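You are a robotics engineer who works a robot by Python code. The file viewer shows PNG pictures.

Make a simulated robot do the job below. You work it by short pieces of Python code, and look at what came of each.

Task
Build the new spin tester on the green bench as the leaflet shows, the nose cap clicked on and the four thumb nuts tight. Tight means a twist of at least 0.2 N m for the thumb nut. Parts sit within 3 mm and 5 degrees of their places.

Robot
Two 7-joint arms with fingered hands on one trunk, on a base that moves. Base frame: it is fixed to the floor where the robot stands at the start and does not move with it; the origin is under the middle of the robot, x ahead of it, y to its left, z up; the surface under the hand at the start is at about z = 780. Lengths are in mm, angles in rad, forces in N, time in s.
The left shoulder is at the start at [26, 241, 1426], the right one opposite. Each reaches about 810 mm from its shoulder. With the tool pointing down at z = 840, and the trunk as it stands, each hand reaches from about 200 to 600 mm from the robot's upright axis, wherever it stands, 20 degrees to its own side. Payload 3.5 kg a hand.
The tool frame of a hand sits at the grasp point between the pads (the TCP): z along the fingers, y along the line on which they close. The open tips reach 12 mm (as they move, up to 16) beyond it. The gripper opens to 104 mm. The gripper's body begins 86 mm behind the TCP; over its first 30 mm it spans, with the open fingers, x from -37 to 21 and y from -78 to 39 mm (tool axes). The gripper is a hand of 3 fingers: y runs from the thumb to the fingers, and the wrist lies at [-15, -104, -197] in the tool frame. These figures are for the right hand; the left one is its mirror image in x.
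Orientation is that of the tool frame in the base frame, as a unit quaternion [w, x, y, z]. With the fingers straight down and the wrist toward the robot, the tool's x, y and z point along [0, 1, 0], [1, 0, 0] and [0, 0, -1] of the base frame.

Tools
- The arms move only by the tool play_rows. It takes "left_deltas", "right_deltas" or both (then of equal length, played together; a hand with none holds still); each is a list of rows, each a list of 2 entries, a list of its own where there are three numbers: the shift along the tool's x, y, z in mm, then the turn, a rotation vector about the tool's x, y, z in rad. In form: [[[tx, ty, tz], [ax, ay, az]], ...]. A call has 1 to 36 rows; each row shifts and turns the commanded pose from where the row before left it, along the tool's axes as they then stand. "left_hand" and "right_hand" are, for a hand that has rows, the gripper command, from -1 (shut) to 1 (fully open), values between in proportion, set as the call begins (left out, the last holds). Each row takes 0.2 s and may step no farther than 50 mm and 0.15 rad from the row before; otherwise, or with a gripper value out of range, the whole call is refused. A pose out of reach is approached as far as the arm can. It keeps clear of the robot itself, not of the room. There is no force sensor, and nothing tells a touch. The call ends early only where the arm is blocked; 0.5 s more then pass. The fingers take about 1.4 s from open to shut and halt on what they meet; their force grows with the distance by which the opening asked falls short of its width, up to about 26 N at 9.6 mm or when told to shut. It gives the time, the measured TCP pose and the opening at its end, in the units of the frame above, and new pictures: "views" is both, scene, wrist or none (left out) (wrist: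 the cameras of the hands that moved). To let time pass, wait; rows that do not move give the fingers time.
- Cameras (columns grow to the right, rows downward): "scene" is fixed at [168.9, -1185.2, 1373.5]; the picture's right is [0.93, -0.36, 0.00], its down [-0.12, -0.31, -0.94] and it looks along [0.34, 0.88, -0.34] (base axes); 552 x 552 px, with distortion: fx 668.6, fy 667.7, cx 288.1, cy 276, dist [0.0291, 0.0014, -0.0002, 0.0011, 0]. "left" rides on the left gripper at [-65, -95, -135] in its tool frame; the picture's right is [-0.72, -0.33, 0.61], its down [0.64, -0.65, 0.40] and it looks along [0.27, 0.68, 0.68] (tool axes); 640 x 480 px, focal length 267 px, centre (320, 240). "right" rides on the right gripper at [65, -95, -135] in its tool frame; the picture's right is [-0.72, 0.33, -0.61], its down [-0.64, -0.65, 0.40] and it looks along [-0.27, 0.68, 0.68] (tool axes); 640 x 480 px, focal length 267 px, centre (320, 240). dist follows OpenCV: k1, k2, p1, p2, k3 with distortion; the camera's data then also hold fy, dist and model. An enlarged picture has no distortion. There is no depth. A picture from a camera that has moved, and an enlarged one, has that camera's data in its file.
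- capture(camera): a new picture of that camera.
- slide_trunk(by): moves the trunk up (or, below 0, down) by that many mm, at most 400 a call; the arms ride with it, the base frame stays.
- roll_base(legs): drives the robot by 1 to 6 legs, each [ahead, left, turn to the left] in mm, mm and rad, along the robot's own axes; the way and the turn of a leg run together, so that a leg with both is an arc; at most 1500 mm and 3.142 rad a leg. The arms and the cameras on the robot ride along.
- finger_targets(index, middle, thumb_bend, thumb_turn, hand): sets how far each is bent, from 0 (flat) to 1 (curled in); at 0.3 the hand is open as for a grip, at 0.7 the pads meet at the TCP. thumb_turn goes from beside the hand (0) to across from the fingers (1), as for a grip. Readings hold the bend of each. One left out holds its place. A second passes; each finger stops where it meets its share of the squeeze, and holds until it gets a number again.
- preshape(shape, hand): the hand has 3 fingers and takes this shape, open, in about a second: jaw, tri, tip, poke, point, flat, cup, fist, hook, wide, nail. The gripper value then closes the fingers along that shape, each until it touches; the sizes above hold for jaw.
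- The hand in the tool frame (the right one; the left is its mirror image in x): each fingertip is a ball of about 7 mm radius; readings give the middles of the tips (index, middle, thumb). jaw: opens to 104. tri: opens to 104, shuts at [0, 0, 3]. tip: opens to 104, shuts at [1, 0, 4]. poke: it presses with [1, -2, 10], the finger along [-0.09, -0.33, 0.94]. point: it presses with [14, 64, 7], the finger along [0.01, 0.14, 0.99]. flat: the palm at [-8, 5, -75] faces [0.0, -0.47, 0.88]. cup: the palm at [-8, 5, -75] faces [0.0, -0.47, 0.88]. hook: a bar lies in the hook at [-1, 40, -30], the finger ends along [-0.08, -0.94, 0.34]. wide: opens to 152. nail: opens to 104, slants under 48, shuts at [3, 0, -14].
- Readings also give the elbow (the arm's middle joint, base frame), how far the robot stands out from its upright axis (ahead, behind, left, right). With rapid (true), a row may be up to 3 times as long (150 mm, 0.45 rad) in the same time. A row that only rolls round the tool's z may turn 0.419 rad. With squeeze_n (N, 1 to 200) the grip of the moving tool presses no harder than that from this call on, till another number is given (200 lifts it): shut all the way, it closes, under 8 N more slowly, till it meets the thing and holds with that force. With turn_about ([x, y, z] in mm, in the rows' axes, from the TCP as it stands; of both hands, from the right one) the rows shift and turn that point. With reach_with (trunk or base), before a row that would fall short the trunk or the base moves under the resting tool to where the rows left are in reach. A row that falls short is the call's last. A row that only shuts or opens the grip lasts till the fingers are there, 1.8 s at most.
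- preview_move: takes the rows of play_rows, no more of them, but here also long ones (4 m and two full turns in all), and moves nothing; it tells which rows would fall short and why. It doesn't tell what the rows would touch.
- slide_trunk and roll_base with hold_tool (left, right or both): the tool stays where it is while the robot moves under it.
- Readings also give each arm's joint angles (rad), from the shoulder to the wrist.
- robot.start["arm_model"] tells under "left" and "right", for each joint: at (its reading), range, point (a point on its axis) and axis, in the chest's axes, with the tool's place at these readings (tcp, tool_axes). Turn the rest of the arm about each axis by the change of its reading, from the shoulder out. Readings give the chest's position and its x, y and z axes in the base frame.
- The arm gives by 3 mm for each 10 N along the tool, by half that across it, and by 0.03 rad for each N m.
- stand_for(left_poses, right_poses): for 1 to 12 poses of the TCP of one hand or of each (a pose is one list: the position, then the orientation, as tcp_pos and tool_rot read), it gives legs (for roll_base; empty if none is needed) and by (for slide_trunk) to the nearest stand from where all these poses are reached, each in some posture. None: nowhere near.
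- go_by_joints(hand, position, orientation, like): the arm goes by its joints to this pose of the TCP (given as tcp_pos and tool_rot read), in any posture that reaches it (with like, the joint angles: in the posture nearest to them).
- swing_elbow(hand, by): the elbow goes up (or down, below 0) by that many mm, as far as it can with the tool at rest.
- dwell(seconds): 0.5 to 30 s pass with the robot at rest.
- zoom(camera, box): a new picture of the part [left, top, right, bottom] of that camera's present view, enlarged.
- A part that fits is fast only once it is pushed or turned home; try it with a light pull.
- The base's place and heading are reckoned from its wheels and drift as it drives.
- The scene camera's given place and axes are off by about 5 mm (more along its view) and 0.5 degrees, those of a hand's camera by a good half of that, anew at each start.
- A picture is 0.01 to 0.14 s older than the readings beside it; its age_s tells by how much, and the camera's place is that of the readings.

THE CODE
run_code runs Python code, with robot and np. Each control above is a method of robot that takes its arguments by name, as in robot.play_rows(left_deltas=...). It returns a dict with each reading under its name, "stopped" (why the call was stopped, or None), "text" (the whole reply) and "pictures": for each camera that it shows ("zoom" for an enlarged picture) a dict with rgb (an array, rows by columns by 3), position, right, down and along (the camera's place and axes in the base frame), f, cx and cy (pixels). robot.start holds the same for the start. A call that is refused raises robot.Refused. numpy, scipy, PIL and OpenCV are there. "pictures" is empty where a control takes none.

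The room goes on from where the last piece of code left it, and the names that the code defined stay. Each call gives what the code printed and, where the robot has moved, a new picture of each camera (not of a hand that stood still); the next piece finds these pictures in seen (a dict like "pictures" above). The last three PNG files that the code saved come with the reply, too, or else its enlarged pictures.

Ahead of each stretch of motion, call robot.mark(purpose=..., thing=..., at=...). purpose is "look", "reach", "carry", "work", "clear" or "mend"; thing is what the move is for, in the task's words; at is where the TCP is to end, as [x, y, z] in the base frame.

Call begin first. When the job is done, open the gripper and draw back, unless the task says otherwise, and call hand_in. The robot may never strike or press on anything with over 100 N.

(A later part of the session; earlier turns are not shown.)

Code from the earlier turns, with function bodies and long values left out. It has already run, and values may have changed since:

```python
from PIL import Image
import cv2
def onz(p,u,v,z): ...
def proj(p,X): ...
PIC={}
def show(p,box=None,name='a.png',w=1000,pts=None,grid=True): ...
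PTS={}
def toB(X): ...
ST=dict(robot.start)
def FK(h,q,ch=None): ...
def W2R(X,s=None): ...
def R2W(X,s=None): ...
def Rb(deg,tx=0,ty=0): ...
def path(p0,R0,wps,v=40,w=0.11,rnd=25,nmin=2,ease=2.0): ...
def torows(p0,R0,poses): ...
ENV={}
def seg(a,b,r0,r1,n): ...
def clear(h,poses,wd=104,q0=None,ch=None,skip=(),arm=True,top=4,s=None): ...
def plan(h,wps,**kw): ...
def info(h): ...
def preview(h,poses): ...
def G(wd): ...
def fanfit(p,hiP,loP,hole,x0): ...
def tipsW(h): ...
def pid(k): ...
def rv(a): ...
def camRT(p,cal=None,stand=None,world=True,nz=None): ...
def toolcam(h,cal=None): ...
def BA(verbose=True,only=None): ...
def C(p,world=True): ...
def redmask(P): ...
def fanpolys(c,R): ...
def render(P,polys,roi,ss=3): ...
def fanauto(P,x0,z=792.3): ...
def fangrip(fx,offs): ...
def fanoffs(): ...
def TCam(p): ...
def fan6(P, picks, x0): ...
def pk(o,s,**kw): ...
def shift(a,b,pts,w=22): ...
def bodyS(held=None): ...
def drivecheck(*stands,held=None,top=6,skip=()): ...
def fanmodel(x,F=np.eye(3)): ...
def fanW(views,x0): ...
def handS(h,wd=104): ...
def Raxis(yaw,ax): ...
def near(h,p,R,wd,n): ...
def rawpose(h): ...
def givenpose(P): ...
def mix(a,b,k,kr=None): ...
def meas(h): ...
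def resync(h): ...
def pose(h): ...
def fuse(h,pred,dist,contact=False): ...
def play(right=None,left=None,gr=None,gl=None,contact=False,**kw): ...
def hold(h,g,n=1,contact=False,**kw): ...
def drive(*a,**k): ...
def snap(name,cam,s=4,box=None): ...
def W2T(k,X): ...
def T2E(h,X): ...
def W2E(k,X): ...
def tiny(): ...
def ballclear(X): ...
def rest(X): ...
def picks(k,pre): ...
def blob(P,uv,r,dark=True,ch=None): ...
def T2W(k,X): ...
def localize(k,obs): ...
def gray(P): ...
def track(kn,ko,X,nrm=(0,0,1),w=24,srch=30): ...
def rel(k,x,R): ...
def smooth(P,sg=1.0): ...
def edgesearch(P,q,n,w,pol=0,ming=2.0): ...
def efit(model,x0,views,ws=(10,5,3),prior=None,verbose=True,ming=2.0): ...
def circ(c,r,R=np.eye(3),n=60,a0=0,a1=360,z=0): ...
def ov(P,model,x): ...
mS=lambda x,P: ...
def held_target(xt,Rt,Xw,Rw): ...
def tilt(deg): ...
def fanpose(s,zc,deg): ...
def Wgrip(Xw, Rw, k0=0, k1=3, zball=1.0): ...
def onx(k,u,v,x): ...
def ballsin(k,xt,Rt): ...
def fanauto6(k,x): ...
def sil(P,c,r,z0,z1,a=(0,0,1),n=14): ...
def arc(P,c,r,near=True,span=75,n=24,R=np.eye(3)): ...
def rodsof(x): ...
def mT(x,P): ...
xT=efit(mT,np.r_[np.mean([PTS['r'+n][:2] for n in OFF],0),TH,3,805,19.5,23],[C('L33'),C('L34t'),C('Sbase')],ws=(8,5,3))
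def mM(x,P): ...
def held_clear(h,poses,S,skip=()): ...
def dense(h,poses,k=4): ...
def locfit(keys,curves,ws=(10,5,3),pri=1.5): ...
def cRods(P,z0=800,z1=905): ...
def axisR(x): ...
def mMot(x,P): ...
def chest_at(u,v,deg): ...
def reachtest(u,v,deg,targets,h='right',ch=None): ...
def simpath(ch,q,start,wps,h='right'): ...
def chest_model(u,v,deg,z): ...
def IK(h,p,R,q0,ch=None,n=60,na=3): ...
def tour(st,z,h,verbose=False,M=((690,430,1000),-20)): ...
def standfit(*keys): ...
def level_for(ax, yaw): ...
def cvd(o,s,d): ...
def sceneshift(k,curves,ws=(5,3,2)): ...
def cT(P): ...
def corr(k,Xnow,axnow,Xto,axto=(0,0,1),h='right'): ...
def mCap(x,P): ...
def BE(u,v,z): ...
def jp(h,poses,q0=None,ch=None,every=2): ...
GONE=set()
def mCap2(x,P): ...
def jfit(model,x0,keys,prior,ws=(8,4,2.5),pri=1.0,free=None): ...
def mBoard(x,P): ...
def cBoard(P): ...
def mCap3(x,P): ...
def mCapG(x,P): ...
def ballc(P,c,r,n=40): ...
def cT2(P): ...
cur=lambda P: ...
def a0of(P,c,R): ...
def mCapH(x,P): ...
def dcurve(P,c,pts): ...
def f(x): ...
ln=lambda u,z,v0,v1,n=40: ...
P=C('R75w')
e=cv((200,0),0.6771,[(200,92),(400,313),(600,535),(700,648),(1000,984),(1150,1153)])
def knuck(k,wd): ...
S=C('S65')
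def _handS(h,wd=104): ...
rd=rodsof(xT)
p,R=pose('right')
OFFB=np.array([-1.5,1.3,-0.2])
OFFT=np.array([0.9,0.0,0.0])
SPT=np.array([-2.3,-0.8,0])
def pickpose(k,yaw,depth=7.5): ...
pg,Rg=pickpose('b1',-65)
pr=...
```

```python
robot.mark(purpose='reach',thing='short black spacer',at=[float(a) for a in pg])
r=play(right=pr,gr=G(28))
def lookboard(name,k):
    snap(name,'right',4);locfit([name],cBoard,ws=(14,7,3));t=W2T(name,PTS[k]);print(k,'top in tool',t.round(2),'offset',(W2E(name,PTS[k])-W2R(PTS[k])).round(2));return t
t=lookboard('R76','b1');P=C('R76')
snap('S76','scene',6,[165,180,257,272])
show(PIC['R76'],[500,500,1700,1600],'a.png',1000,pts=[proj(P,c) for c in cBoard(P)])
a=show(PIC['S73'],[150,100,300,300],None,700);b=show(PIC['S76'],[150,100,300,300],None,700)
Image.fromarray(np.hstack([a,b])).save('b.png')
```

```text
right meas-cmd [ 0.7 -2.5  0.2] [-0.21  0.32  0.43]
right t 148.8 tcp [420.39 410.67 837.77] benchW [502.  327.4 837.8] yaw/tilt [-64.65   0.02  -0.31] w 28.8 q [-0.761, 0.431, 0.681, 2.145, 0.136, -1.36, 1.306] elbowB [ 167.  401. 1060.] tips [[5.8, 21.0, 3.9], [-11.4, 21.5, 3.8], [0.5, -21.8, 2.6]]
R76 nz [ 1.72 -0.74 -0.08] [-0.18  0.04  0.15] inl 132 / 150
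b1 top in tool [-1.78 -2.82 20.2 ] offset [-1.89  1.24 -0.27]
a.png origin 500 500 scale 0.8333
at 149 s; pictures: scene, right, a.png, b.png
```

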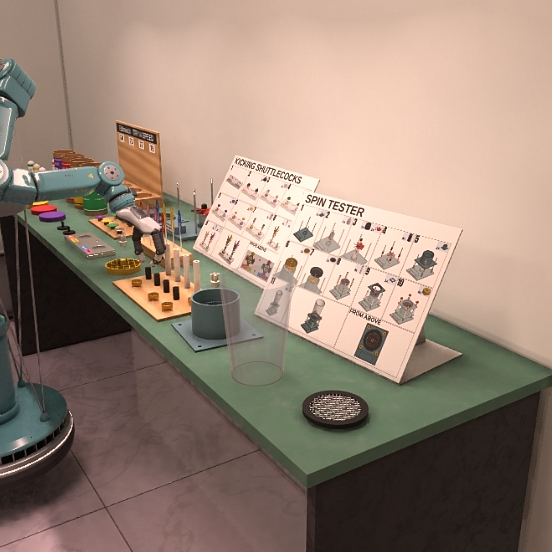

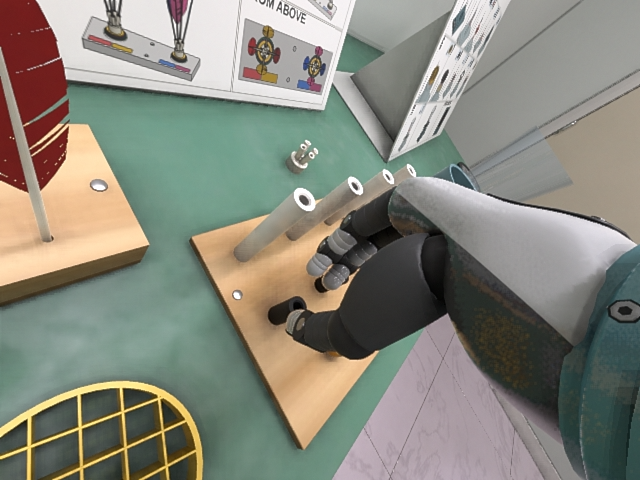

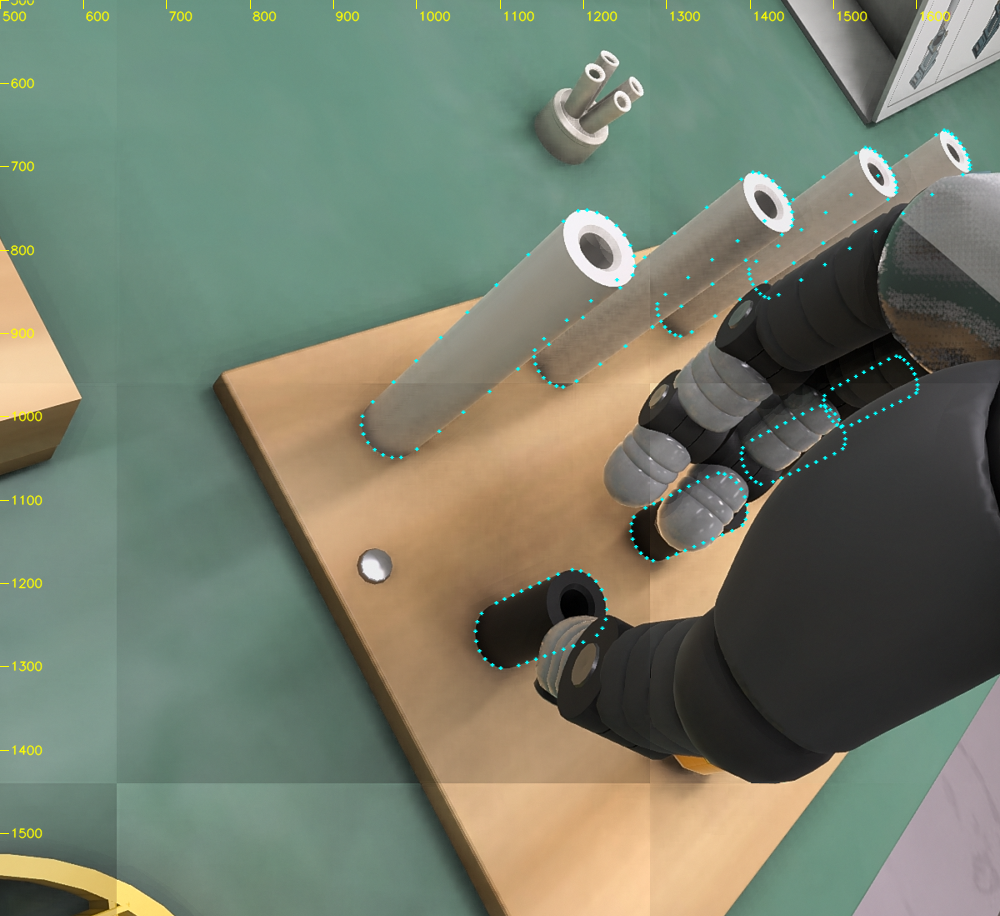

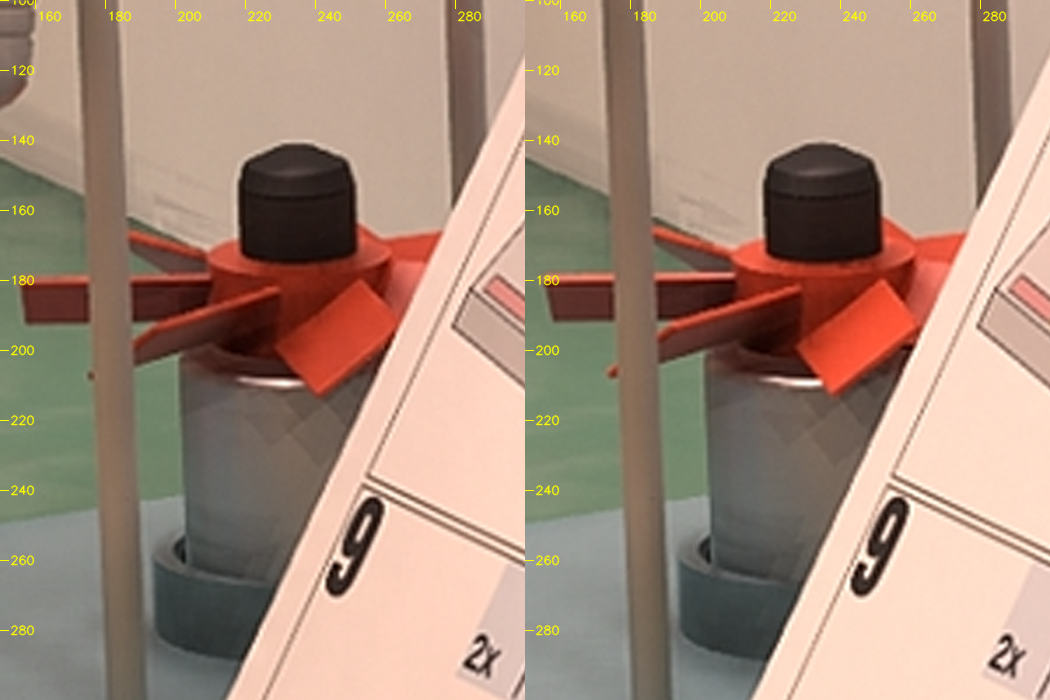

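```python
SPT=np.array([-2.3,0.6,0])
def grabsp(name,k,depth=7.5,w=8,sq=6):
    p,R=pose('right');t=W2T(name,PTS[k]);up=W2E(name,PTS[k]+[0,0,1])-W2E(name,PTS[k]);Rg=level_for(R.T@up,R) if False else R
    c=np.cross(-R[:,2],up);Rg=rv(c)@R
    pg=p+R@t-Rg@(SPT+[0,0,3.5-depth])
    pm=pg-Rg@[0,0,14]
    play(right=plan('right',[(pm,Rg,9),(pg,Rg,9)],rnd=4,ease=1.5))
    hold('right',G(w),1,contact=True,squeeze_n=sq)
grabsp('R76','b1')
snap('R77','right',6,[230,220,390,380]);snap('S77','scene',6,[110,235,202,327])
show(PIC['R77'],[200,200,800,750],name='a.png',w=900);show(PIC['S77'],[150,130,330,300],name='b.png',w=900)
```

```text
right meas-cmd [ 0.3 -0.1  1.4] [0.11 0.19 0.01]
right t 150.0 tcp [418.73 413.57 814.23] benchW [500.9 330.5 814.2] yaw/tilt [-64.65   0.22   0.1 ] w 28.8 q [-0.742, 0.414, 0.63, 2.087, 0.094, -1.297, 1.326] elbowB [ 167.  406. 1054.] tips [[5.8, 21.0, 3.9], [-11.4, 21.5, 3.8], [0.5, -21.8, 2.6]]
right meas-cmd [ 0.1 -0.1  0.6] [0.06 0.1  0.01]
right t 151.6 tcp [418.73 413.57 814.23] benchW [500.9 330.5 814.2] yaw/tilt [-64.65   0.22   0.1 ] w 11.9 q [-0.742, 0.414, 0.63, 2.087, 0.096, -1.297, 1.326] elbowB [ 165.  406. 1054.] tips [[6.4, 12.3, 2.6], [-10.5, 12.4, 4.1], [0.1, -12.0, 2.0]]
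a.png origin 200 200 scale 1.5
b.png origin 150 130 scale 5.0
at 152 s; pictures: scene, right, a.png, b.png
```

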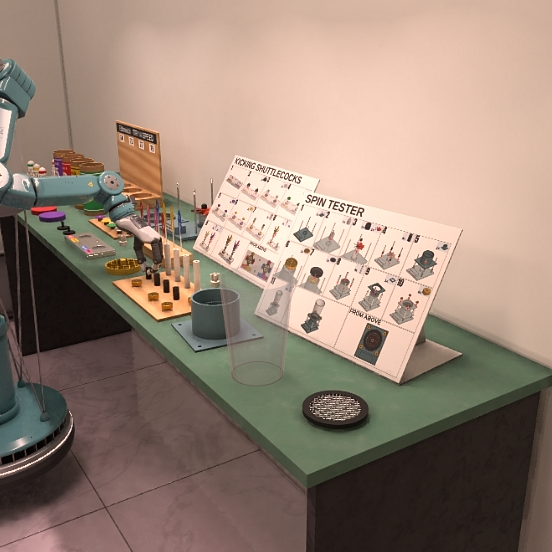

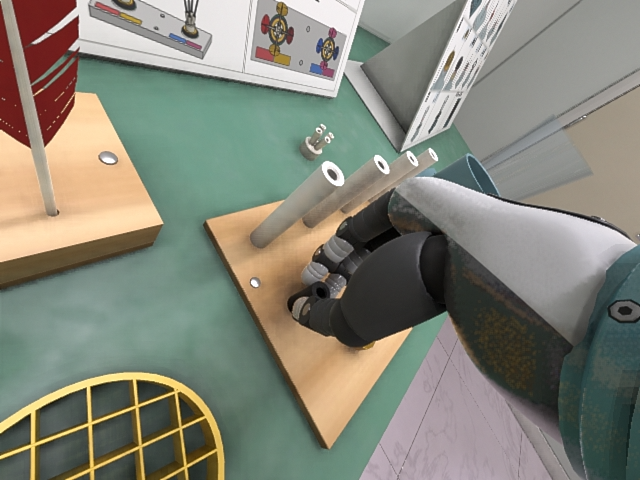

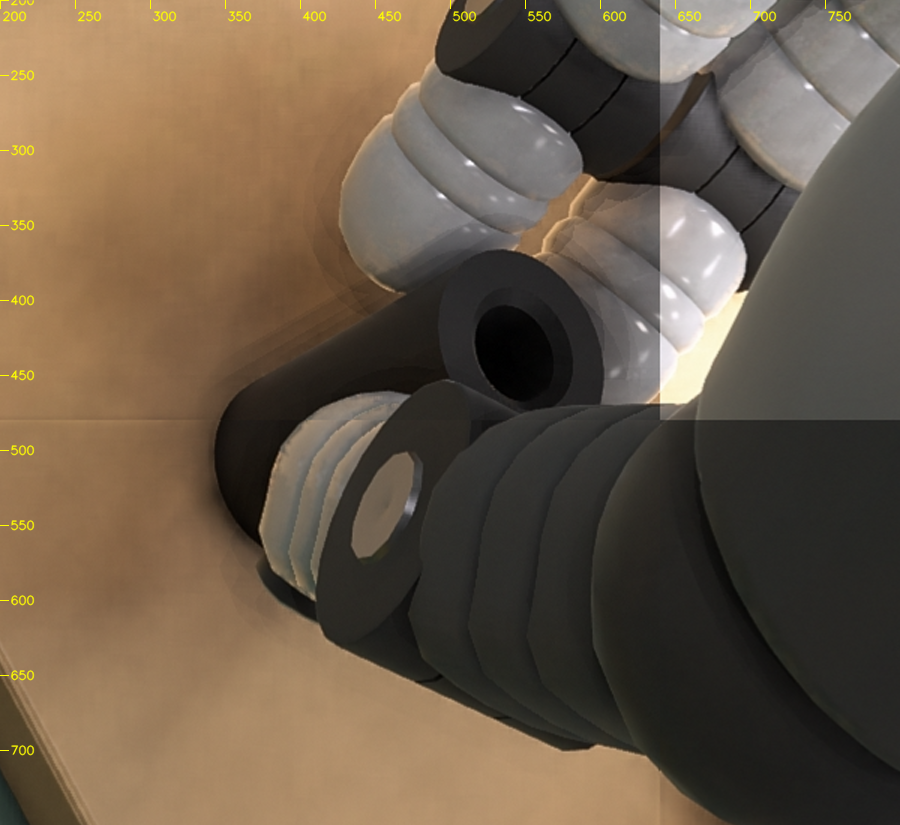

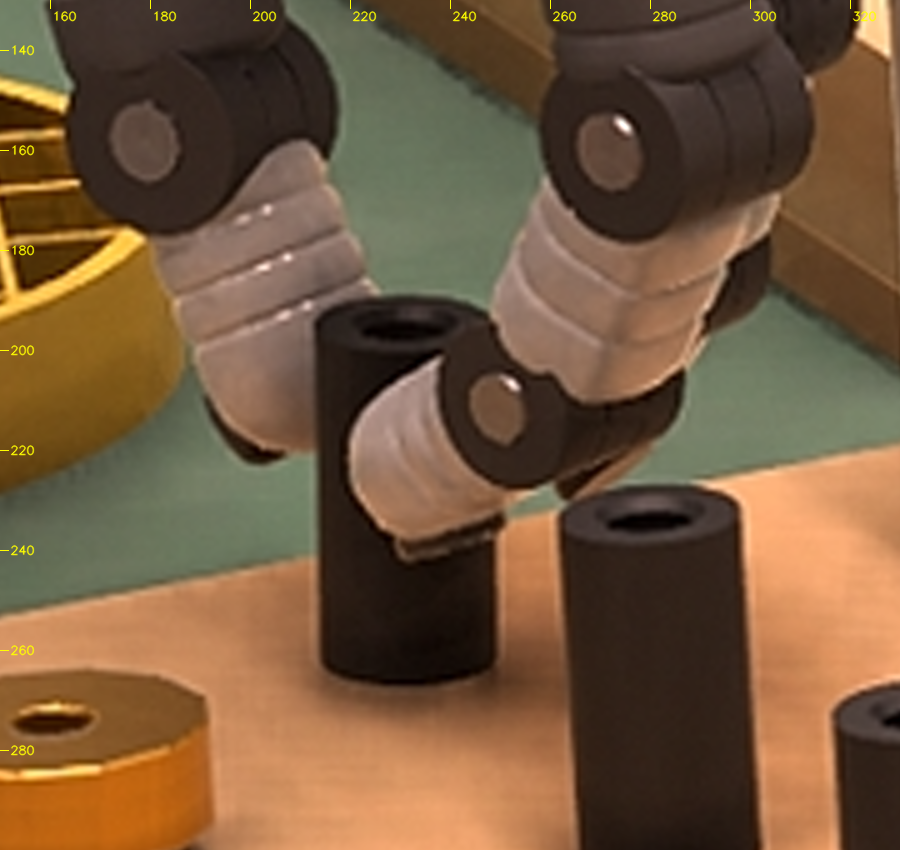

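```python
RODTOP=933.9
def carrysp(k,rod,L,yaw=-20,gap=6,depth=7.5,go=True):
    GONE.add(k);ENV.pop(k,None)
    p,R=pose('right');Rt=Rb(yaw);bt=SPT+[0,0,3.5-depth+L]
    pt=W2R(np.r_[rodsof(xT)[rod][:2],RODTOP+gap])+OFFT-Rt@bt
    zc=965+bt[2]
    wp=[(p+[0,0,25],R,16),(np.r_[p[:2],max(p[2]+70,880+bt[2])],R),(np.r_[BE(590,390,0)[:2],zc],Rb(-50)),(np.r_[BE(730,560,0)[:2],zc+8],Rb(-30)),(pt+[-3,-3,24],Rt,30),(pt,Rt,12)]
    pr=plan('right',wp,v=42)
    jp('right',pr);clear('right',pr[2:],12);held_clear('right',pr[3:-2],[np.r_[bt-[0,0,z],7.5] for z in np.arange(5,L,10)]);preview('right',pr);print(len(pr))
    return pr,pt
pr,pt=carrysp('b1','BL',30)
```

```text
err 98.2 margin [0.09 0.09 1.69 0.13 1.63 0.25 1.03] maxstep [0.14 0.37 0.22 0.13 0.13 0.28 0.2 ] travel 9.7
right clear: [('wall', 9, 'finger', 21), ('rodBL', 24, 'finger', 21), ('w1', 26, 'finger', 0), ('w2', 31, 'finger', 0)] ('ikerr 59.8', 'q', [-1.07, 2.46, 0.62, 1.46, 1.15, -0.71, 1.78], 'elbow', [570.0, 523.0, 1330.0])
held clear [('rodBL', (16, 18)), ('feathers', (22, 3)), ('rodFR', (36, 11)), ('w1', (38, 1))]
every row is in reach
24
at 152 s; pictures: scene
```

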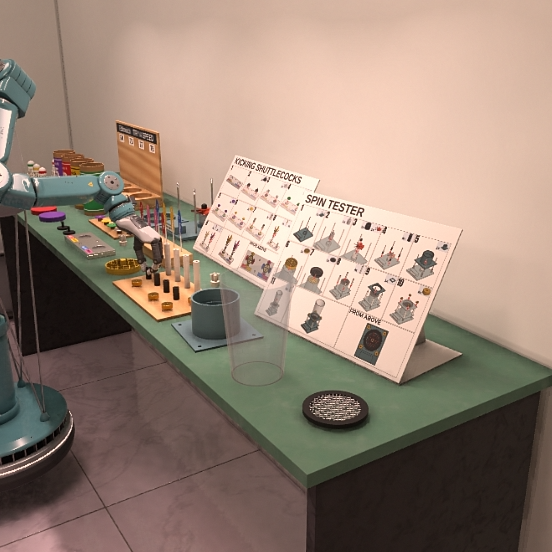

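```python
Q=jp('right',pr)
for q,(p_,R_) in zip(Q[1:],pr): print(q.round(2),toB(R2W(p_)).round(),toB(R2W(FK('right',q)[2][3])).round())
r=robot.preview_move(right_deltas=torows(*pose('right'),pr+[(pt-[0,0,z],pr[-1][1]) for z in (30,60,98)]));print(r['text'][:600])
```

```text
err 98.2 margin [0.09 0.09 1.69 0.13 1.63 0.25 1.03] maxstep [0.14 0.37 0.22 0.13 0.13 0.28 0.2 ] travel 9.7
[-0.74  0.39  0.65  2.11  0.09 -1.31  1.31] [501. 331. 818.] [ 164.  409. 1053.]
[-0.74  0.38  0.68  2.14  0.11 -1.34  1.28] [501. 331. 830.] [ 162.  411. 1052.]
[-0.75  0.38  0.75  2.22  0.16 -1.42  1.23] [501. 331. 858.] [ 161.  409. 1055.]
[-0.74  0.4   0.84  2.31  0.23 -1.54  1.19] [503. 332. 897.] [ 167.  403. 1057.]
[-0.71  0.49  0.87  2.36  0.3  -1.63  1.17] [523. 345. 927.] [ 188.  387. 1062.]
[-0.68  0.62  0.87  2.38  0.38 -1.71  1.19] [550. 364. 953.] [ 221.  366. 1072.]
[-0.66  0.77  0.86  2.38  0.48 -1.75  1.23] [578. 382. 979.] [ 256.  345. 1092.]
[-0.64  0.93  0.8   2.36  0.55 -1.75  1.32] [605. 408. 992.] [ 293.  330. 1117.]
[-0.6   1.1   0.68  2.33  0.61 -1.72  1.44] [631. 440. 993.] [ 334.  321. 1146.]
[-0.53  1.3   0.52  2.28  0.68 -1.64  1.57] [658. 472. 995.] [ 379.  320. 1183.]
[-0.45  1.59  0.31  2.21  0.8  -1.47  1.76] [684. 504. 996.] [ 428.  332. 1252.]
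[-0.53  1.97  0.22  2.13  0.93 -1.19  1.96] [711. 536. 998.] [ 477.  379. 1336.]
[-0.67  2.09  0.33  2.04  0.98 -1.11  1.97] [735. 565. 999.] [ 502.  409. 1349.]
[-0.77  2.18  0.41  1.95  1.03 -1.07  1.96] [756. 588. 998.] [ 521.  435. 1353.]
[-0.85  2.26  0.48  1.85  1.08 -1.04  1.94] [776. 609. 996.] [ 536.  458. 1352.]
[-0.92  2.33  0.54  1.74  1.13 -1.01  1.89] [797. 631. 995.] [ 549.  481. 1348.]
[-0.99  2.4   0.59  1.63  1.18 -0.99  1.84] [817. 653. 994.] [ 560.  503. 1342.]
[-1.05  2.47  0.64  1.5   1.23 -0.96  1.77] [838. 674. 993.] [ 570.  526. 1334.]
[-1.06  2.47  0.65  1.48  1.23 -0.9   1.74] [858. 696. 992.] [ 570.  526. 1334.]
[-1.06  2.47  0.66  1.46  1.22 -0.83  1.73] [878. 718. 991.] [ 570.  526. 1334.]
[-1.06  2.47  0.66  1.45  1.2  -0.77  1.72] [895. 735. 988.] [ 570.  526. 1333.]
[-1.06  2.47  0.64  1.45  1.18 -0.73  1.75] [900. 740. 978.] [ 570.  525. 1332.]
[-1.06  2.46  0.62  1.46  1.16 -0.71  1.77] [901. 740. 969.] [ 570.  524. 1331.]
[-1.07  2.46  0.62  1.46  1.15 -0.71  1.78] [901. 741. 966.] [ 570.  523. 1330.]
every row is in reach
right fingertips at the last pose, as now bent (base frame): [[743.0, 900.0, 866.0], [741.0, 883.0, 865.0], [719.0, 897.0, 867.0]]
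at 152 s; pictures: scene
```

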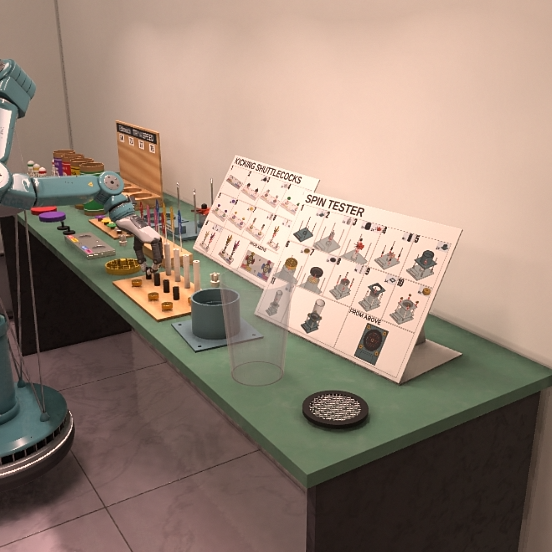

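```python
def carrysp(k,rod,L,yaw=-20,gap=6,depth=7.5,via=None):
    GONE.add(k);ENV.pop(k,None)
    p,R=pose('right');Rt=Rb(yaw);bt=SPT+[0,0,3.5-depth+L]
    pt=W2R(np.r_[rodsof(xT)[rod][:2],RODTOP+gap])+OFFT-Rt@bt
    zc=962+bt[2];via=via or [(535,400,-55),(660,590,-32)]
    wp=[(p+[0,0,25],R,16),(np.r_[p[:2],max(p[2]+70,880+bt[2])],R)]+[(np.r_[BE(u,v,0)[:2],zc],Rb(y)) for u,v,y in via]+[(pt+[-3,-3,22],Rt,36),(pt,Rt,12)]
    pr=plan('right',wp,v=42)
    Q=jp('right',pr);clear('right',pr[2:],12);held_clear('right',pr[3:-3],[np.r_[bt-[0,0,z],7.5] for z in np.arange(5,L,10)]);print(len(pr),Q[-1].round(2))
    return pr,pt
for via in ([(535,400,-55),(660,590,-32)],[(520,420,-45),(620,600,-20)],[(500,420,-40),(600,600,-10)]):
    pr,pt=carrysp('b1','BL',30,via=via)
```

```text
err 81.8 margin [0.05 0.05 1.66 0.03 1.62 0.13 0.71] maxstep [0.2  0.71 0.34 0.18 0.22 0.47 0.51] travel 11.4
right clear: [('wall', 9, 'finger', 20), ('rodBL', 24, 'finger', 20), ('w1', 26, 'finger', 0), ('w2', 31, 'finger', 0)] ('ikerr 49.1', 'q', [-1.11, 2.5, 0.64, 1.4, 1.19, -0.73, 1.75], 'elbow', [575.0, 537.0, 1324.0])
held clear [('feathers', (26, 5)), ('rodBL', (26, 16)), ('w1', (41, 0)), ('rodFR', (42, 12))]
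23 [-1.11  2.5   0.64  1.4   1.19 -0.73  1.75]
err 66.2 margin [0.32 0.78 1.54 0.09 2.04 0.19 1.25] maxstep [0.61 0.43 0.83 0.22 0.2  0.26 0.35] travel 12.7
right clear: [('wall', 9, 'finger', 21), ('rodBL', 24, 'finger', 21), ('w1', 26, 'finger', 0), ('w2', 31, 'finger', 0)] ('ikerr 34.1', 'q', [1.26, 0.47, -1.02, 0.95, 0.5, -1.33, 1.12], 'elbow', [575.0, 591.0, 1158.0])
held clear [('feathers', (26, 7)), ('rodBL', (26, 17)), ('w1', (41, 0)), ('rodFR', (53, 13))]
24 [ 1.26  0.47 -1.02  0.95  0.5  -1.33  1.12]
err 82.9 margin [0.18 0.78 1.46 0.06 2.03 0.28 1.47] maxstep [0.75 0.26 0.84 0.23 0.2  0.14 0.21] travel 12.9
right clear: [('wall', 9, 'finger', 22), ('rodBL', 24, 'finger', 22), ('w1', 26, 'finger', 0), ('w2', 31, 'finger', 0)] ('ikerr 42.0', 'q', [1.23, 0.45, -0.94, 0.95, 0.44, -1.35, 1.09], 'elbow', [573.0, 594.0, 1151.0])
held clear [('rodBL', (26, 18)), ('feathers', (27, 8)), ('w1', (42, 0)), ('rodFL', (53, 15))]
25 [ 1.23  0.45 -0.94  0.95  0.44 -1.35  1.09]
at 152 s; pictures: none, as the robot has not moved
```

```python
print(ST['chest position'],ST['chest axes'],ST['trunk travel left (down, up)'])
q=np.array([1.09,0.26,-0.66,0.61,0.14,-1.08,1.01])
print(toB(R2W(pt)),IK('right',pt,Rb(-20),q))
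print(FK('right',np.array(ST['right_joint angles']))[0]-pose('right')[0])
Q=jp('right',pr)
for q,(p_,R_) in list(zip(Q[1:],pr))[8:]: print(q.round(2),toB(R2W(p_)).round(),np.round(FK('right',q)[0]-p_,1))
```

```text
[6.4, 824.7, 1254.9] [[0.8314, 0.5481, -0.0912], [-0.5504, 0.8349, 0.0], [0.0761, 0.0502, 0.9958]] [-350.0, 404.0]
[901.44 740.66 965.9 ] (array([ 1.13,  0.36, -0.62,  0.95,  0.2 , -1.4 ,  0.95]), np.float64(0.02172877769648992), np.float64(3.181528295013838e-05))
[ 2.87 -0.51 -0.49]
err 82.9 margin [0.18 0.78 1.46 0.06 2.03 0.28 1.47] maxstep [0.75 0.26 0.84 0.23 0.2  0.14 0.21] travel 12.9
[-0.78  0.78  0.99  2.42  0.83 -1.64  1.01] [519. 454. 988.] [ 36.4 -18.1  -9.9]
[-0.58  0.88  0.77  2.42  0.79 -1.73  1.05] [539. 490. 988.] [ 39.4 -10.9  -9.8]
[-0.42  1.03  0.53  2.42  0.77 -1.73  1.15] [560. 527. 988.] [37.7 -3.3 -9.1]
[-0.28  1.29  0.24  2.42  0.8  -1.59  1.35] [580. 564. 988.] [31.8  2.4 -7.8]
[ 0.47  1.46 -0.61  2.42  0.79 -1.46  1.49] [602. 597. 988.] [21.5  4.2 -5.5]
[ 0.5   1.35 -0.63  2.46  0.63 -1.58  1.54] [633. 615. 988.] [ 0. -0. -0.]
[ 0.6   1.2  -0.65  2.33  0.62 -1.65  1.44] [666. 630. 988.] [ 0. -0. -0.]
[ 0.71  1.1  -0.71  2.19  0.59 -1.67  1.38] [698. 646. 988.] [ 0. -0. -0.]
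[ 0.82  1.   -0.76  2.04  0.57 -1.67  1.33] [731. 661. 988.] [ 0. -0. -0.]
[ 0.91  0.91 -0.82  1.89  0.55 -1.65  1.29] [763. 676. 988.] [ 0. -0. -0.]
[ 1.    0.82 -0.86  1.72  0.53 -1.62  1.25] [796. 691. 988.] [ 0. -0. -0.]
[ 1.08  0.73 -0.89  1.53  0.51 -1.58  1.2 ] [829. 706. 988.] [ 0. -0. -0.]
[ 1.15  0.62 -0.91  1.32  0.48 -1.52  1.15] [861. 721. 988.] [-0. -0.  0.]
[ 1.23  0.51 -0.93  1.08  0.46 -1.44  1.1 ] [890. 735. 987.] [-0. -0.  0.]
[ 1.24  0.47 -0.93  0.98  0.45 -1.38  1.09] [900. 739. 978.] [-0. -0.  0.]
[ 1.23  0.46 -0.94  0.96  0.44 -1.36  1.09] [901. 740. 969.] [-0. -0.  0.]
[ 1.23  0.45 -0.94  0.95  0.44 -1.35  1.09] [901. 741. 966.] [-0. -0.  0.]
at 152 s; pictures: none, as the robot has not moved
```

```python
def carrysp(k,rod,L,yaw=-20,gap=6,depth=7.5,via=None):
    GONE.add(k);ENV.pop(k,None)
    p,R=pose('right');Rt=Rb(yaw);bt=SPT+[0,0,3.5-depth+L]
    pt=W2R(np.r_[rodsof(xT)[rod][:2],RODTOP+gap])+OFFT-Rt@bt
    zc=958+bt[2];via=via or [(590,365,-52,-15),(710,480,-30,0)]
    wp=[(p+[0,0,25],R,16),(np.r_[p[:2],max(p[2]+70,880+bt[2])],R)]+[(np.r_[BE(u,v,0)[:2],zc+dz],Rb(y)) for u,v,y,dz in via]+[(pt+[-3,-3,20],Rt,38),(pt,Rt,12)]
    pr=plan('right',wp,v=42)
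    Q=jp('right',pr);clear('right',pr[2:],12);held_clear('right',pr[3:-3],[np.r_[bt-[0,0,z],7.5] for z in np.arange(5,L,10)]);print(len(pr),Q[-1].round(2))
    r=robot.preview_move(right_deltas=torows(*pose('right'),pr+[(pt-[0,0,z],Rt) for z in (30,60,95)])[:36]);print(r['text'].split('\n')[0][:300])
    return pr,pt
pr,pt=carrysp('b1','BL',30)
```

```text
err 0.1 margin [0.41 0.78 1.7  0.18 2.16 0.32 1.59] maxstep [0.56 0.19 0.53 0.19 0.09 0.12 0.11] travel 10.4
right clear: [('wall', 9, 'finger', 19), ('rodBL', 24, 'finger', 19), ('feathers', 26, 'finger', 4), ('w1', 26, 'finger', 0)] ('ikerr 0.1', 'q', [1.19, 0.42, -0.81, 0.95, 0.35, -1.37, 1.04], 'elbow', [569.0, 601.0, 1141.0])
held clear [('feathers', (12, 4)), ('rodBL', (27, 15)), ('rodFR', (32, 11)), ('w1', (33, 1))]
22 [ 1.19  0.42 -0.81  0.95  0.35 -1.37  1.04]
every row is in reach
at 152 s; pictures: scene
```

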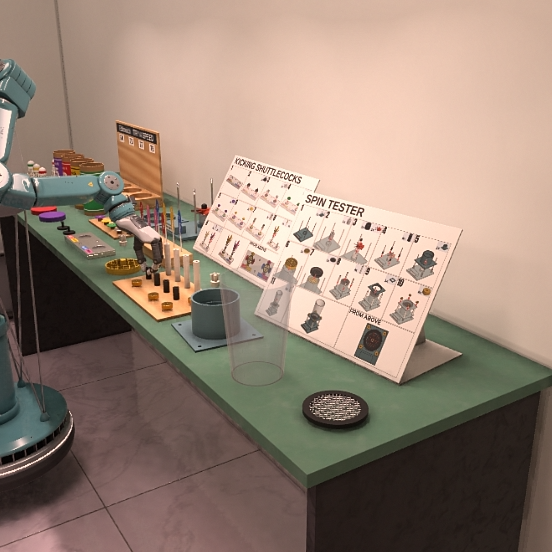

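```python
VIA=[(590,360,-52,-3),(710,480,-30,3)]
pr,pt=carrysp('b1','BL',30,via=VIA)
robot.mark(purpose='carry',thing='short black spacer',at=[float(a) for a in pt])
r=play(right=pr)
snap('R78w','right',4);snap('R78','right',6,[230,220,390,380]);snap('S78','scene',6,[165,150,257,242])
P=C('R78w');rd=rodsof(xT)
show(PIC['R78w'],name='a.png',w=1100,pts=[proj(P,c) for c in cRods(P)]);show(PIC['R78'],[200,200,800,750],name='b.png',w=900);show(PIC['S78'],[150,50,400,300],name='c.png',w=900)
```

```text
err 87.6 margin [0.06 0.07 1.67 0.17 1.6  0.31 1.12] maxstep [0.24 0.43 0.27 0.14 0.15 0.29 0.3 ] travel 9.8
right clear: [('wall', 9, 'finger', 20), ('rodBL', 24, 'finger', 20), ('w1', 26, 'finger', 0), ('w2', 30, 'finger', 0)] ('ikerr 52.8', 'q', [-1.09, 2.49, 0.64, 1.42, 1.18, -0.72, 1.76], 'elbow', [573.0, 532.0, 1326.0])
held clear [('feathers', (22, 5)), ('rodBL', (25, 16)), ('rodFR', (34, 12)), ('w1', (35, 1))]
23 [-1.09  2.49  0.64  1.42  1.18 -0.72  1.76]
every row is in reach
right meas-cmd [ 0.8 -0.1  0.3] [ 0.14 -0.12 -0.4 ]
right t 156.8 tcp [729.39 895.66 966.11] benchW [902.  740.5 966.1] yaw/tilt [-20.33  -0.08   0.13] w 6.8 q [1.15, 0.37, -0.667, 0.925, 0.23, -1.381, 0.97] elbowB [ 563.  611. 1132.] tips [[5.9, 12.2, 4.0], [-11.5, 11.0, 4.8], [0.0, -11.2, 3.4]]
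a.png origin 0 0 scale 0.4297
b.png origin 200 200 scale 1.5
c.png origin 150 50 scale 3.6
at 157 s; pictures: scene, right, a.png, b.png, c.png
```

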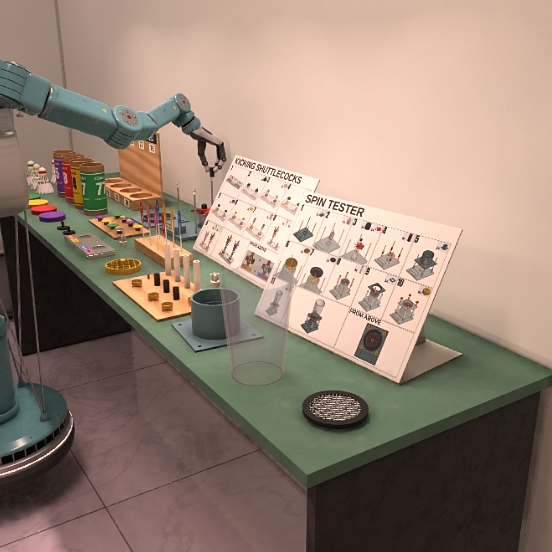

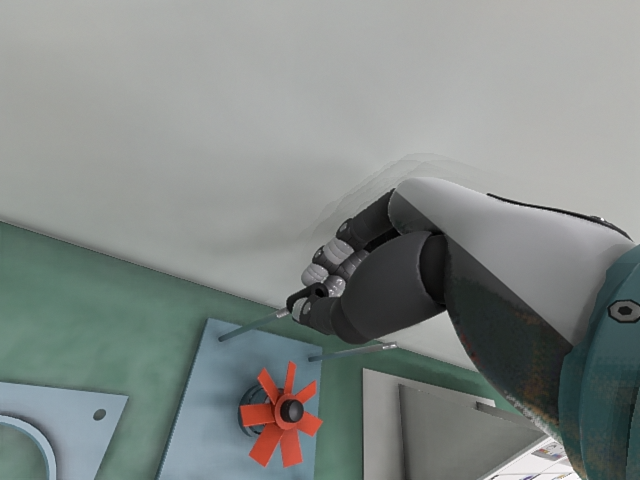

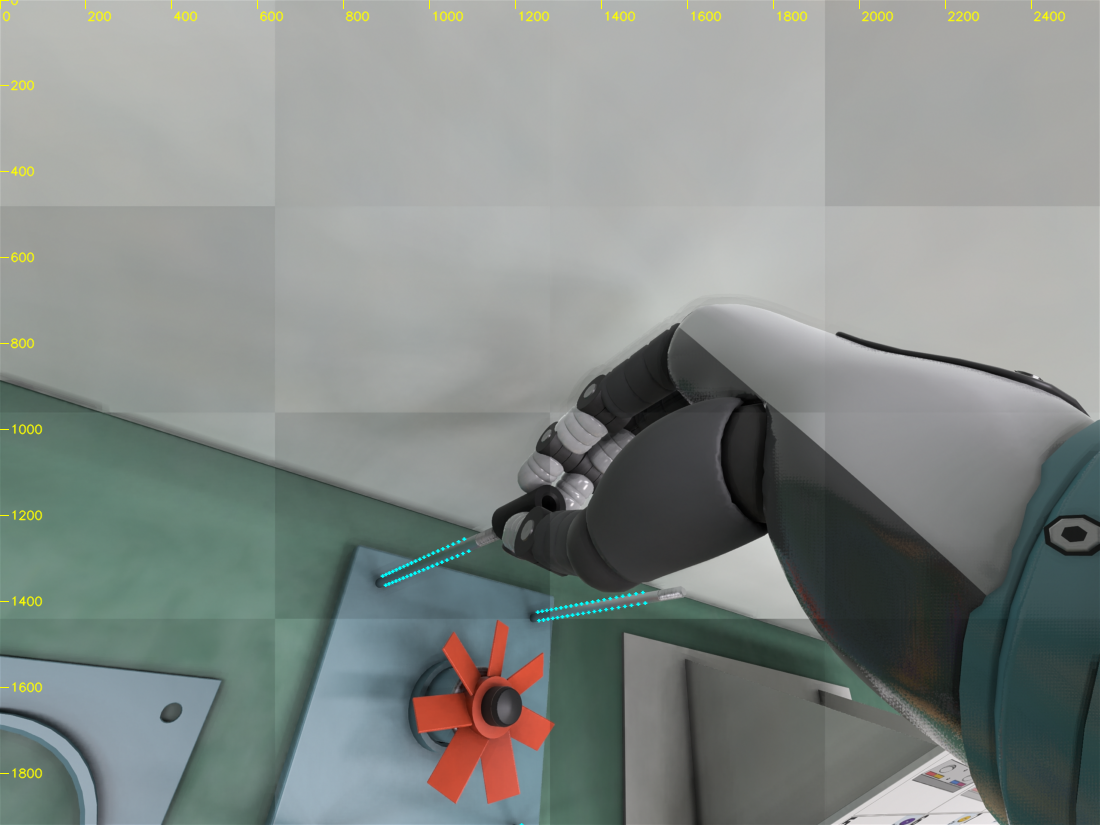

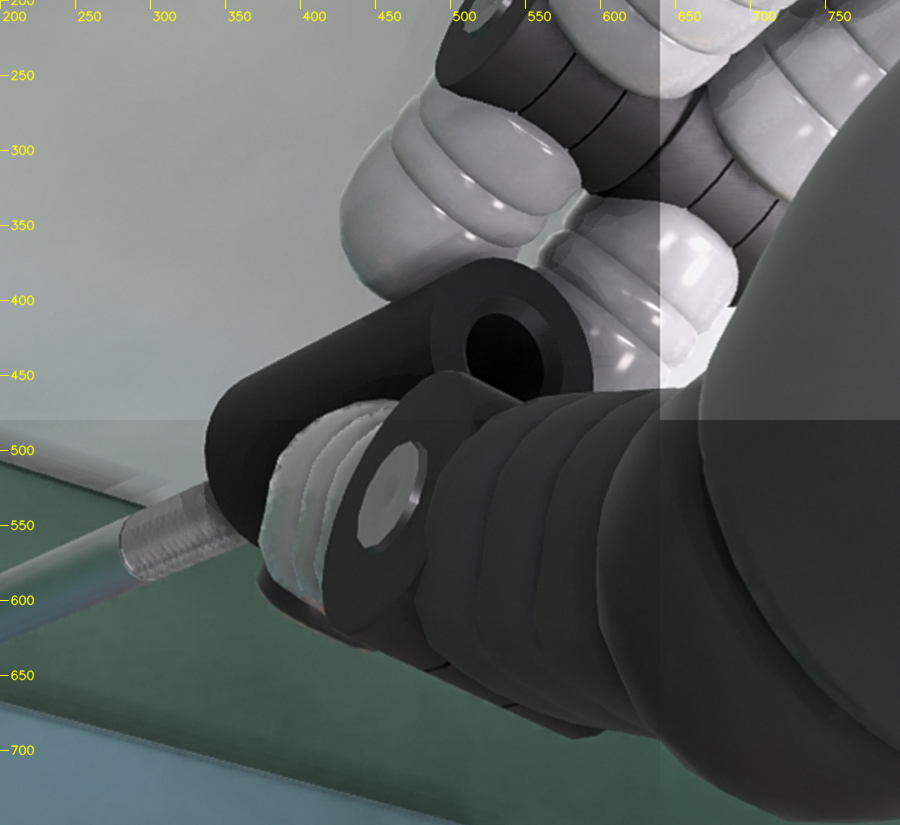

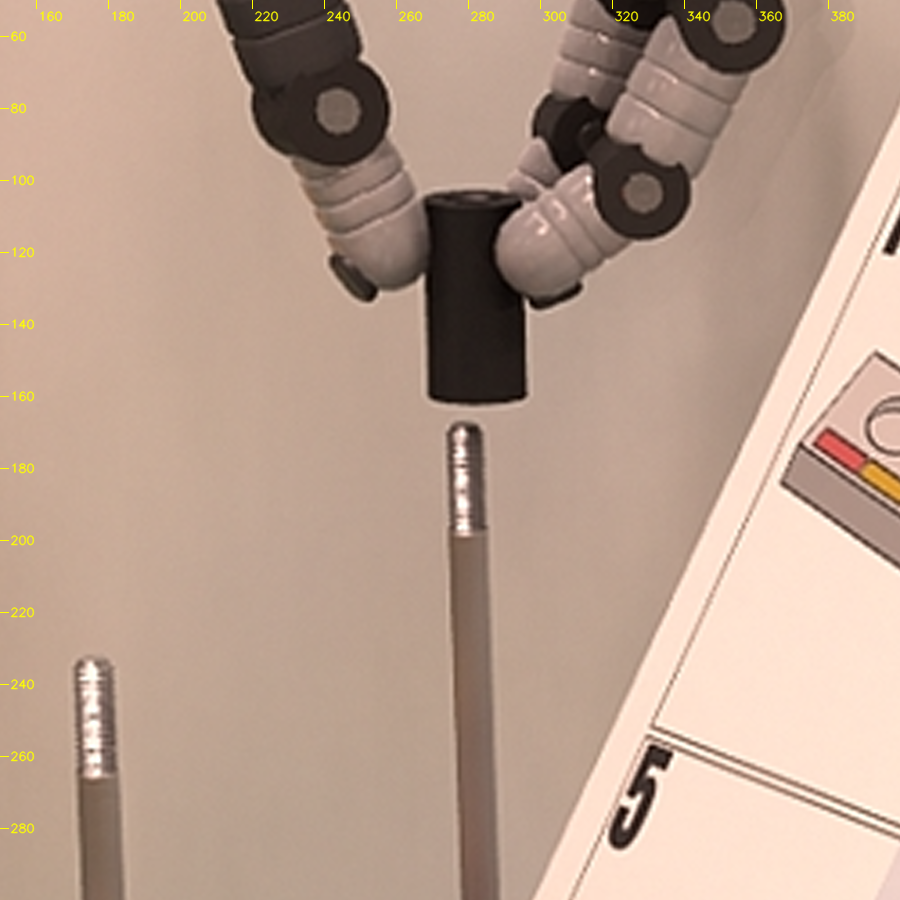

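```python
ZLOW={k:800 for k in ('FL','FR','BL','BR')}
def cT3(P):
    rd=rodsof(xT);out=[]
    for k in rd:
        if ZLOW[k]<905:out+=sil(P,rd[k],2.95,ZLOW[k],912,n=20)
        out+=[arc(P,np.r_[rd[k][:2],RODTOP-18.6],3.0,span=50,n=6)] if False else []
        if ZLOW[k]<=800:out+=[arc(P,np.r_[rd[k][:2],793.8],3,span=60,n=10)]
    if not DUCT:out+=[arc(P,np.r_[xT[:2],793.8],24,span=50),arc(P,np.r_[xT[:2],805.3],24,span=50)]
    return [c for c in out if (((c-P['position'])@P['along'])>15).all()]
DUCT=False
def mSp(L):
    def m(x,P):
        R=axisR(x[3:5]);c=x[:3];a=R[:,2];a0=a0of(P,c,R);t=c+a*L
        if P['cam']=='scene':
            return sil(P,c,7.45,1,L-16,a,12)+[circ(c,7.45,R,12,a0-60,a0+60),circ(t,7.45,R,10,a0+130,a0+230)]
        up=min(sil(P,c,7.45,1,L-2,a,20),key=lambda s:proj(P,s)[0,1])
        return [up,circ(c,7.45,R,14,a0-80,a0+10),circ(t,7.45,R,30,a0-190,a0-20),circ(t-a*1.0,3.5,R,20,a0-190,a0-20)]
    return m
def scenefor(k,curves,ws=(4,2.5)):
    S=C(k);S0=dict(S)
    e=efit(lambda e,P:[c+e[0]*S0['right'] for c in curves(P)],np.zeros(1),[S],ws=ws,prior=[3],verbose=False);S['position']=S['position']-e[0]*S['right'];print('scene shift',e.round(2));return S
def aimsp(n,rod,L,depth=7.5,pic=True,x0=None):
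    locfit(['R%dw'%n,'R%d'%n],cT3);P=C('R%d'%n);rp=rodsof(xT)[rod]
    S=scenefor('S%d'%n,lambda P:sil(P,rp,2.95,max(ZLOW[rod],885),912,n=20)+sil(P,rp,2.9,918,931,n=12))
    m=mSp(L);x0=np.r_[T2W('R%d'%n,SPT+[0,0,3.5-depth+L]),0,0] if x0 is None else x0
    x=efit(m,x0,[P,S],ws=(14,8,4,2.5),prior=[3,3,3,.08,.08])
    ax=axisR(x[3:5])[:,2];print('bottom - rod top',(x[:3]-np.r_[rp[:2],RODTOP]).round(2),'axis',ax.round(3),'in tool',W2T('R%d'%n,x[:3]).round(2))
    rc=lambda P:sil(P,rp,2.95,max(ZLOW[rod],885),932,n=24)+[circ(np.r_[rp[:2],RODTOP],1.9,n=12)]
    q=proj(P,x[:3]+ax*L*.45);w=150+L*1.8
    a=show(PIC['R%d'%n],[q[0]-w*1.15,q[1]-w*.85,q[0]+w*.85,q[1]+w*1.15],None,800,pts=[proj(P,c) for c in m(x,P)+rc(P)])
    q=proj(S,x[:3]+ax*(L-25)/2);w=(L+40)*.95;b=show(PIC['S%d'%n],[q[0]-w,q[1]-w,q[0]+w,q[1]+w],None,800,pts=[proj(S,c) for c in m(x,S)+rc(S)])
    Image.fromarray(np.hstack([cv2.resize(a,(800,800)),cv2.resize(b,(800,800))])).save('a.png')
    return x,ax
x,ax=aimsp(78,'BL',30)
```

```text
R78w nz [-0.1   0.05  0.03] [-0.04 -0.11  0.05] inl 196 / 199
scene shift [-0.44]
fit [720.77 916.48 937.92  -0.     0.02] inliers 91 of 130 rms 0.56
bottom - rod top [ 2.67 -0.21  4.02] axis [0.02 0.   1.  ] in tool [-2.43  1.46 28.44]
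at 157 s; pictures: a.png
```

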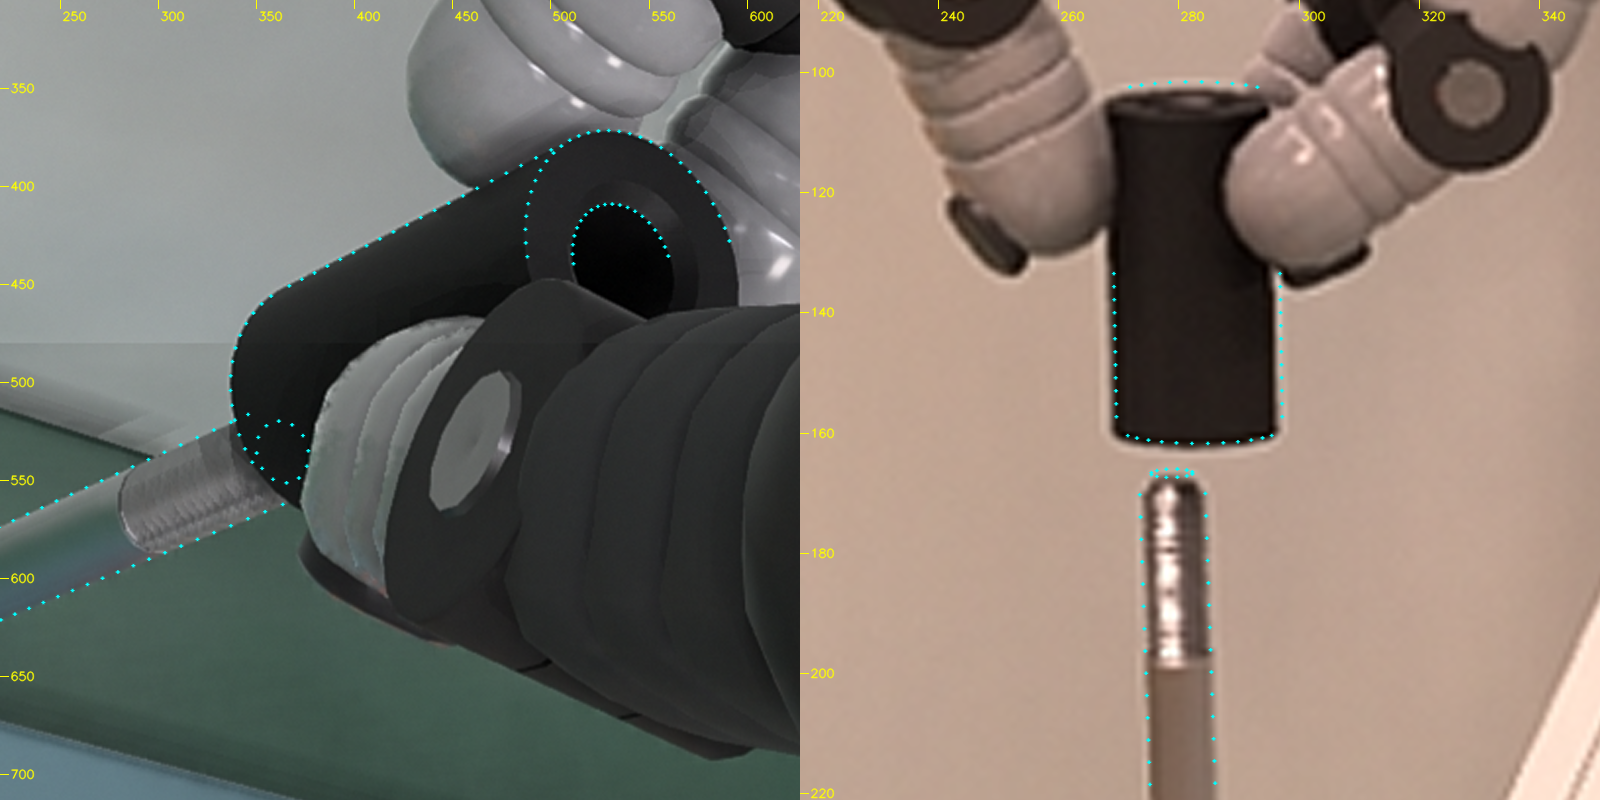

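```python
def threadsp(n,rod,x,ax,down,dx=(0,0,0),v2=16):
    rp=rodsof(xT)[rod];p,R=pose('right')
    g=x[2]-RODTOP
    p1,R1=corr('R%d'%n,x[:3]+dx,ax,np.r_[rp[:2],RODTOP+min(g-1,2.5)])
    dn=W2E('R%d'%n,np.r_[rp[:2],800])-W2E('R%d'%n,np.r_[rp[:2],900]);dn=dn/100*.5+np.array([0,0,-.5])
    pr=[(p1,R1),(p1+dn*2,R1),(p1+dn*5,R1)]+path(p1+dn*5,R1,[(p1+dn*down,R1,v2)],ease=1.5)
    return pr
pr=threadsp(78,'BL',x,ax,12,dx=(-.25,.15,0),v2=5)
r=play(right=pr,contact=False)
snap('R79','right',6,[230,220,390,380]);snap('S79','scene',6,[165,150,257,242])
a=show(PIC['R79'],[230,300,650,720],None,800);b=show(PIC['S79'],[215,95,345,225],None,800);Image.fromarray(np.hstack([a,b])).save('a.png')
```

```text
right meas-cmd [ 1.3  0.1 -0.4] [ 0.12 -0.07  0.44]
right t 158.6 tcp [727.07 895.82 952.4 ] benchW [899.8 741.1 952.4] yaw/tilt [-20.11  -1.08   0.33] w 7.2 q [1.114, 0.377, -0.67, 0.955, 0.216, -1.354, 0.991] elbowB [ 561.  611. 1122.] tips [[5.9, 12.2, 4.0], [-11.2, 10.7, 3.4], [0.0, -11.2, 3.4]]
at 159 s; pictures: scene, right, a.png
```

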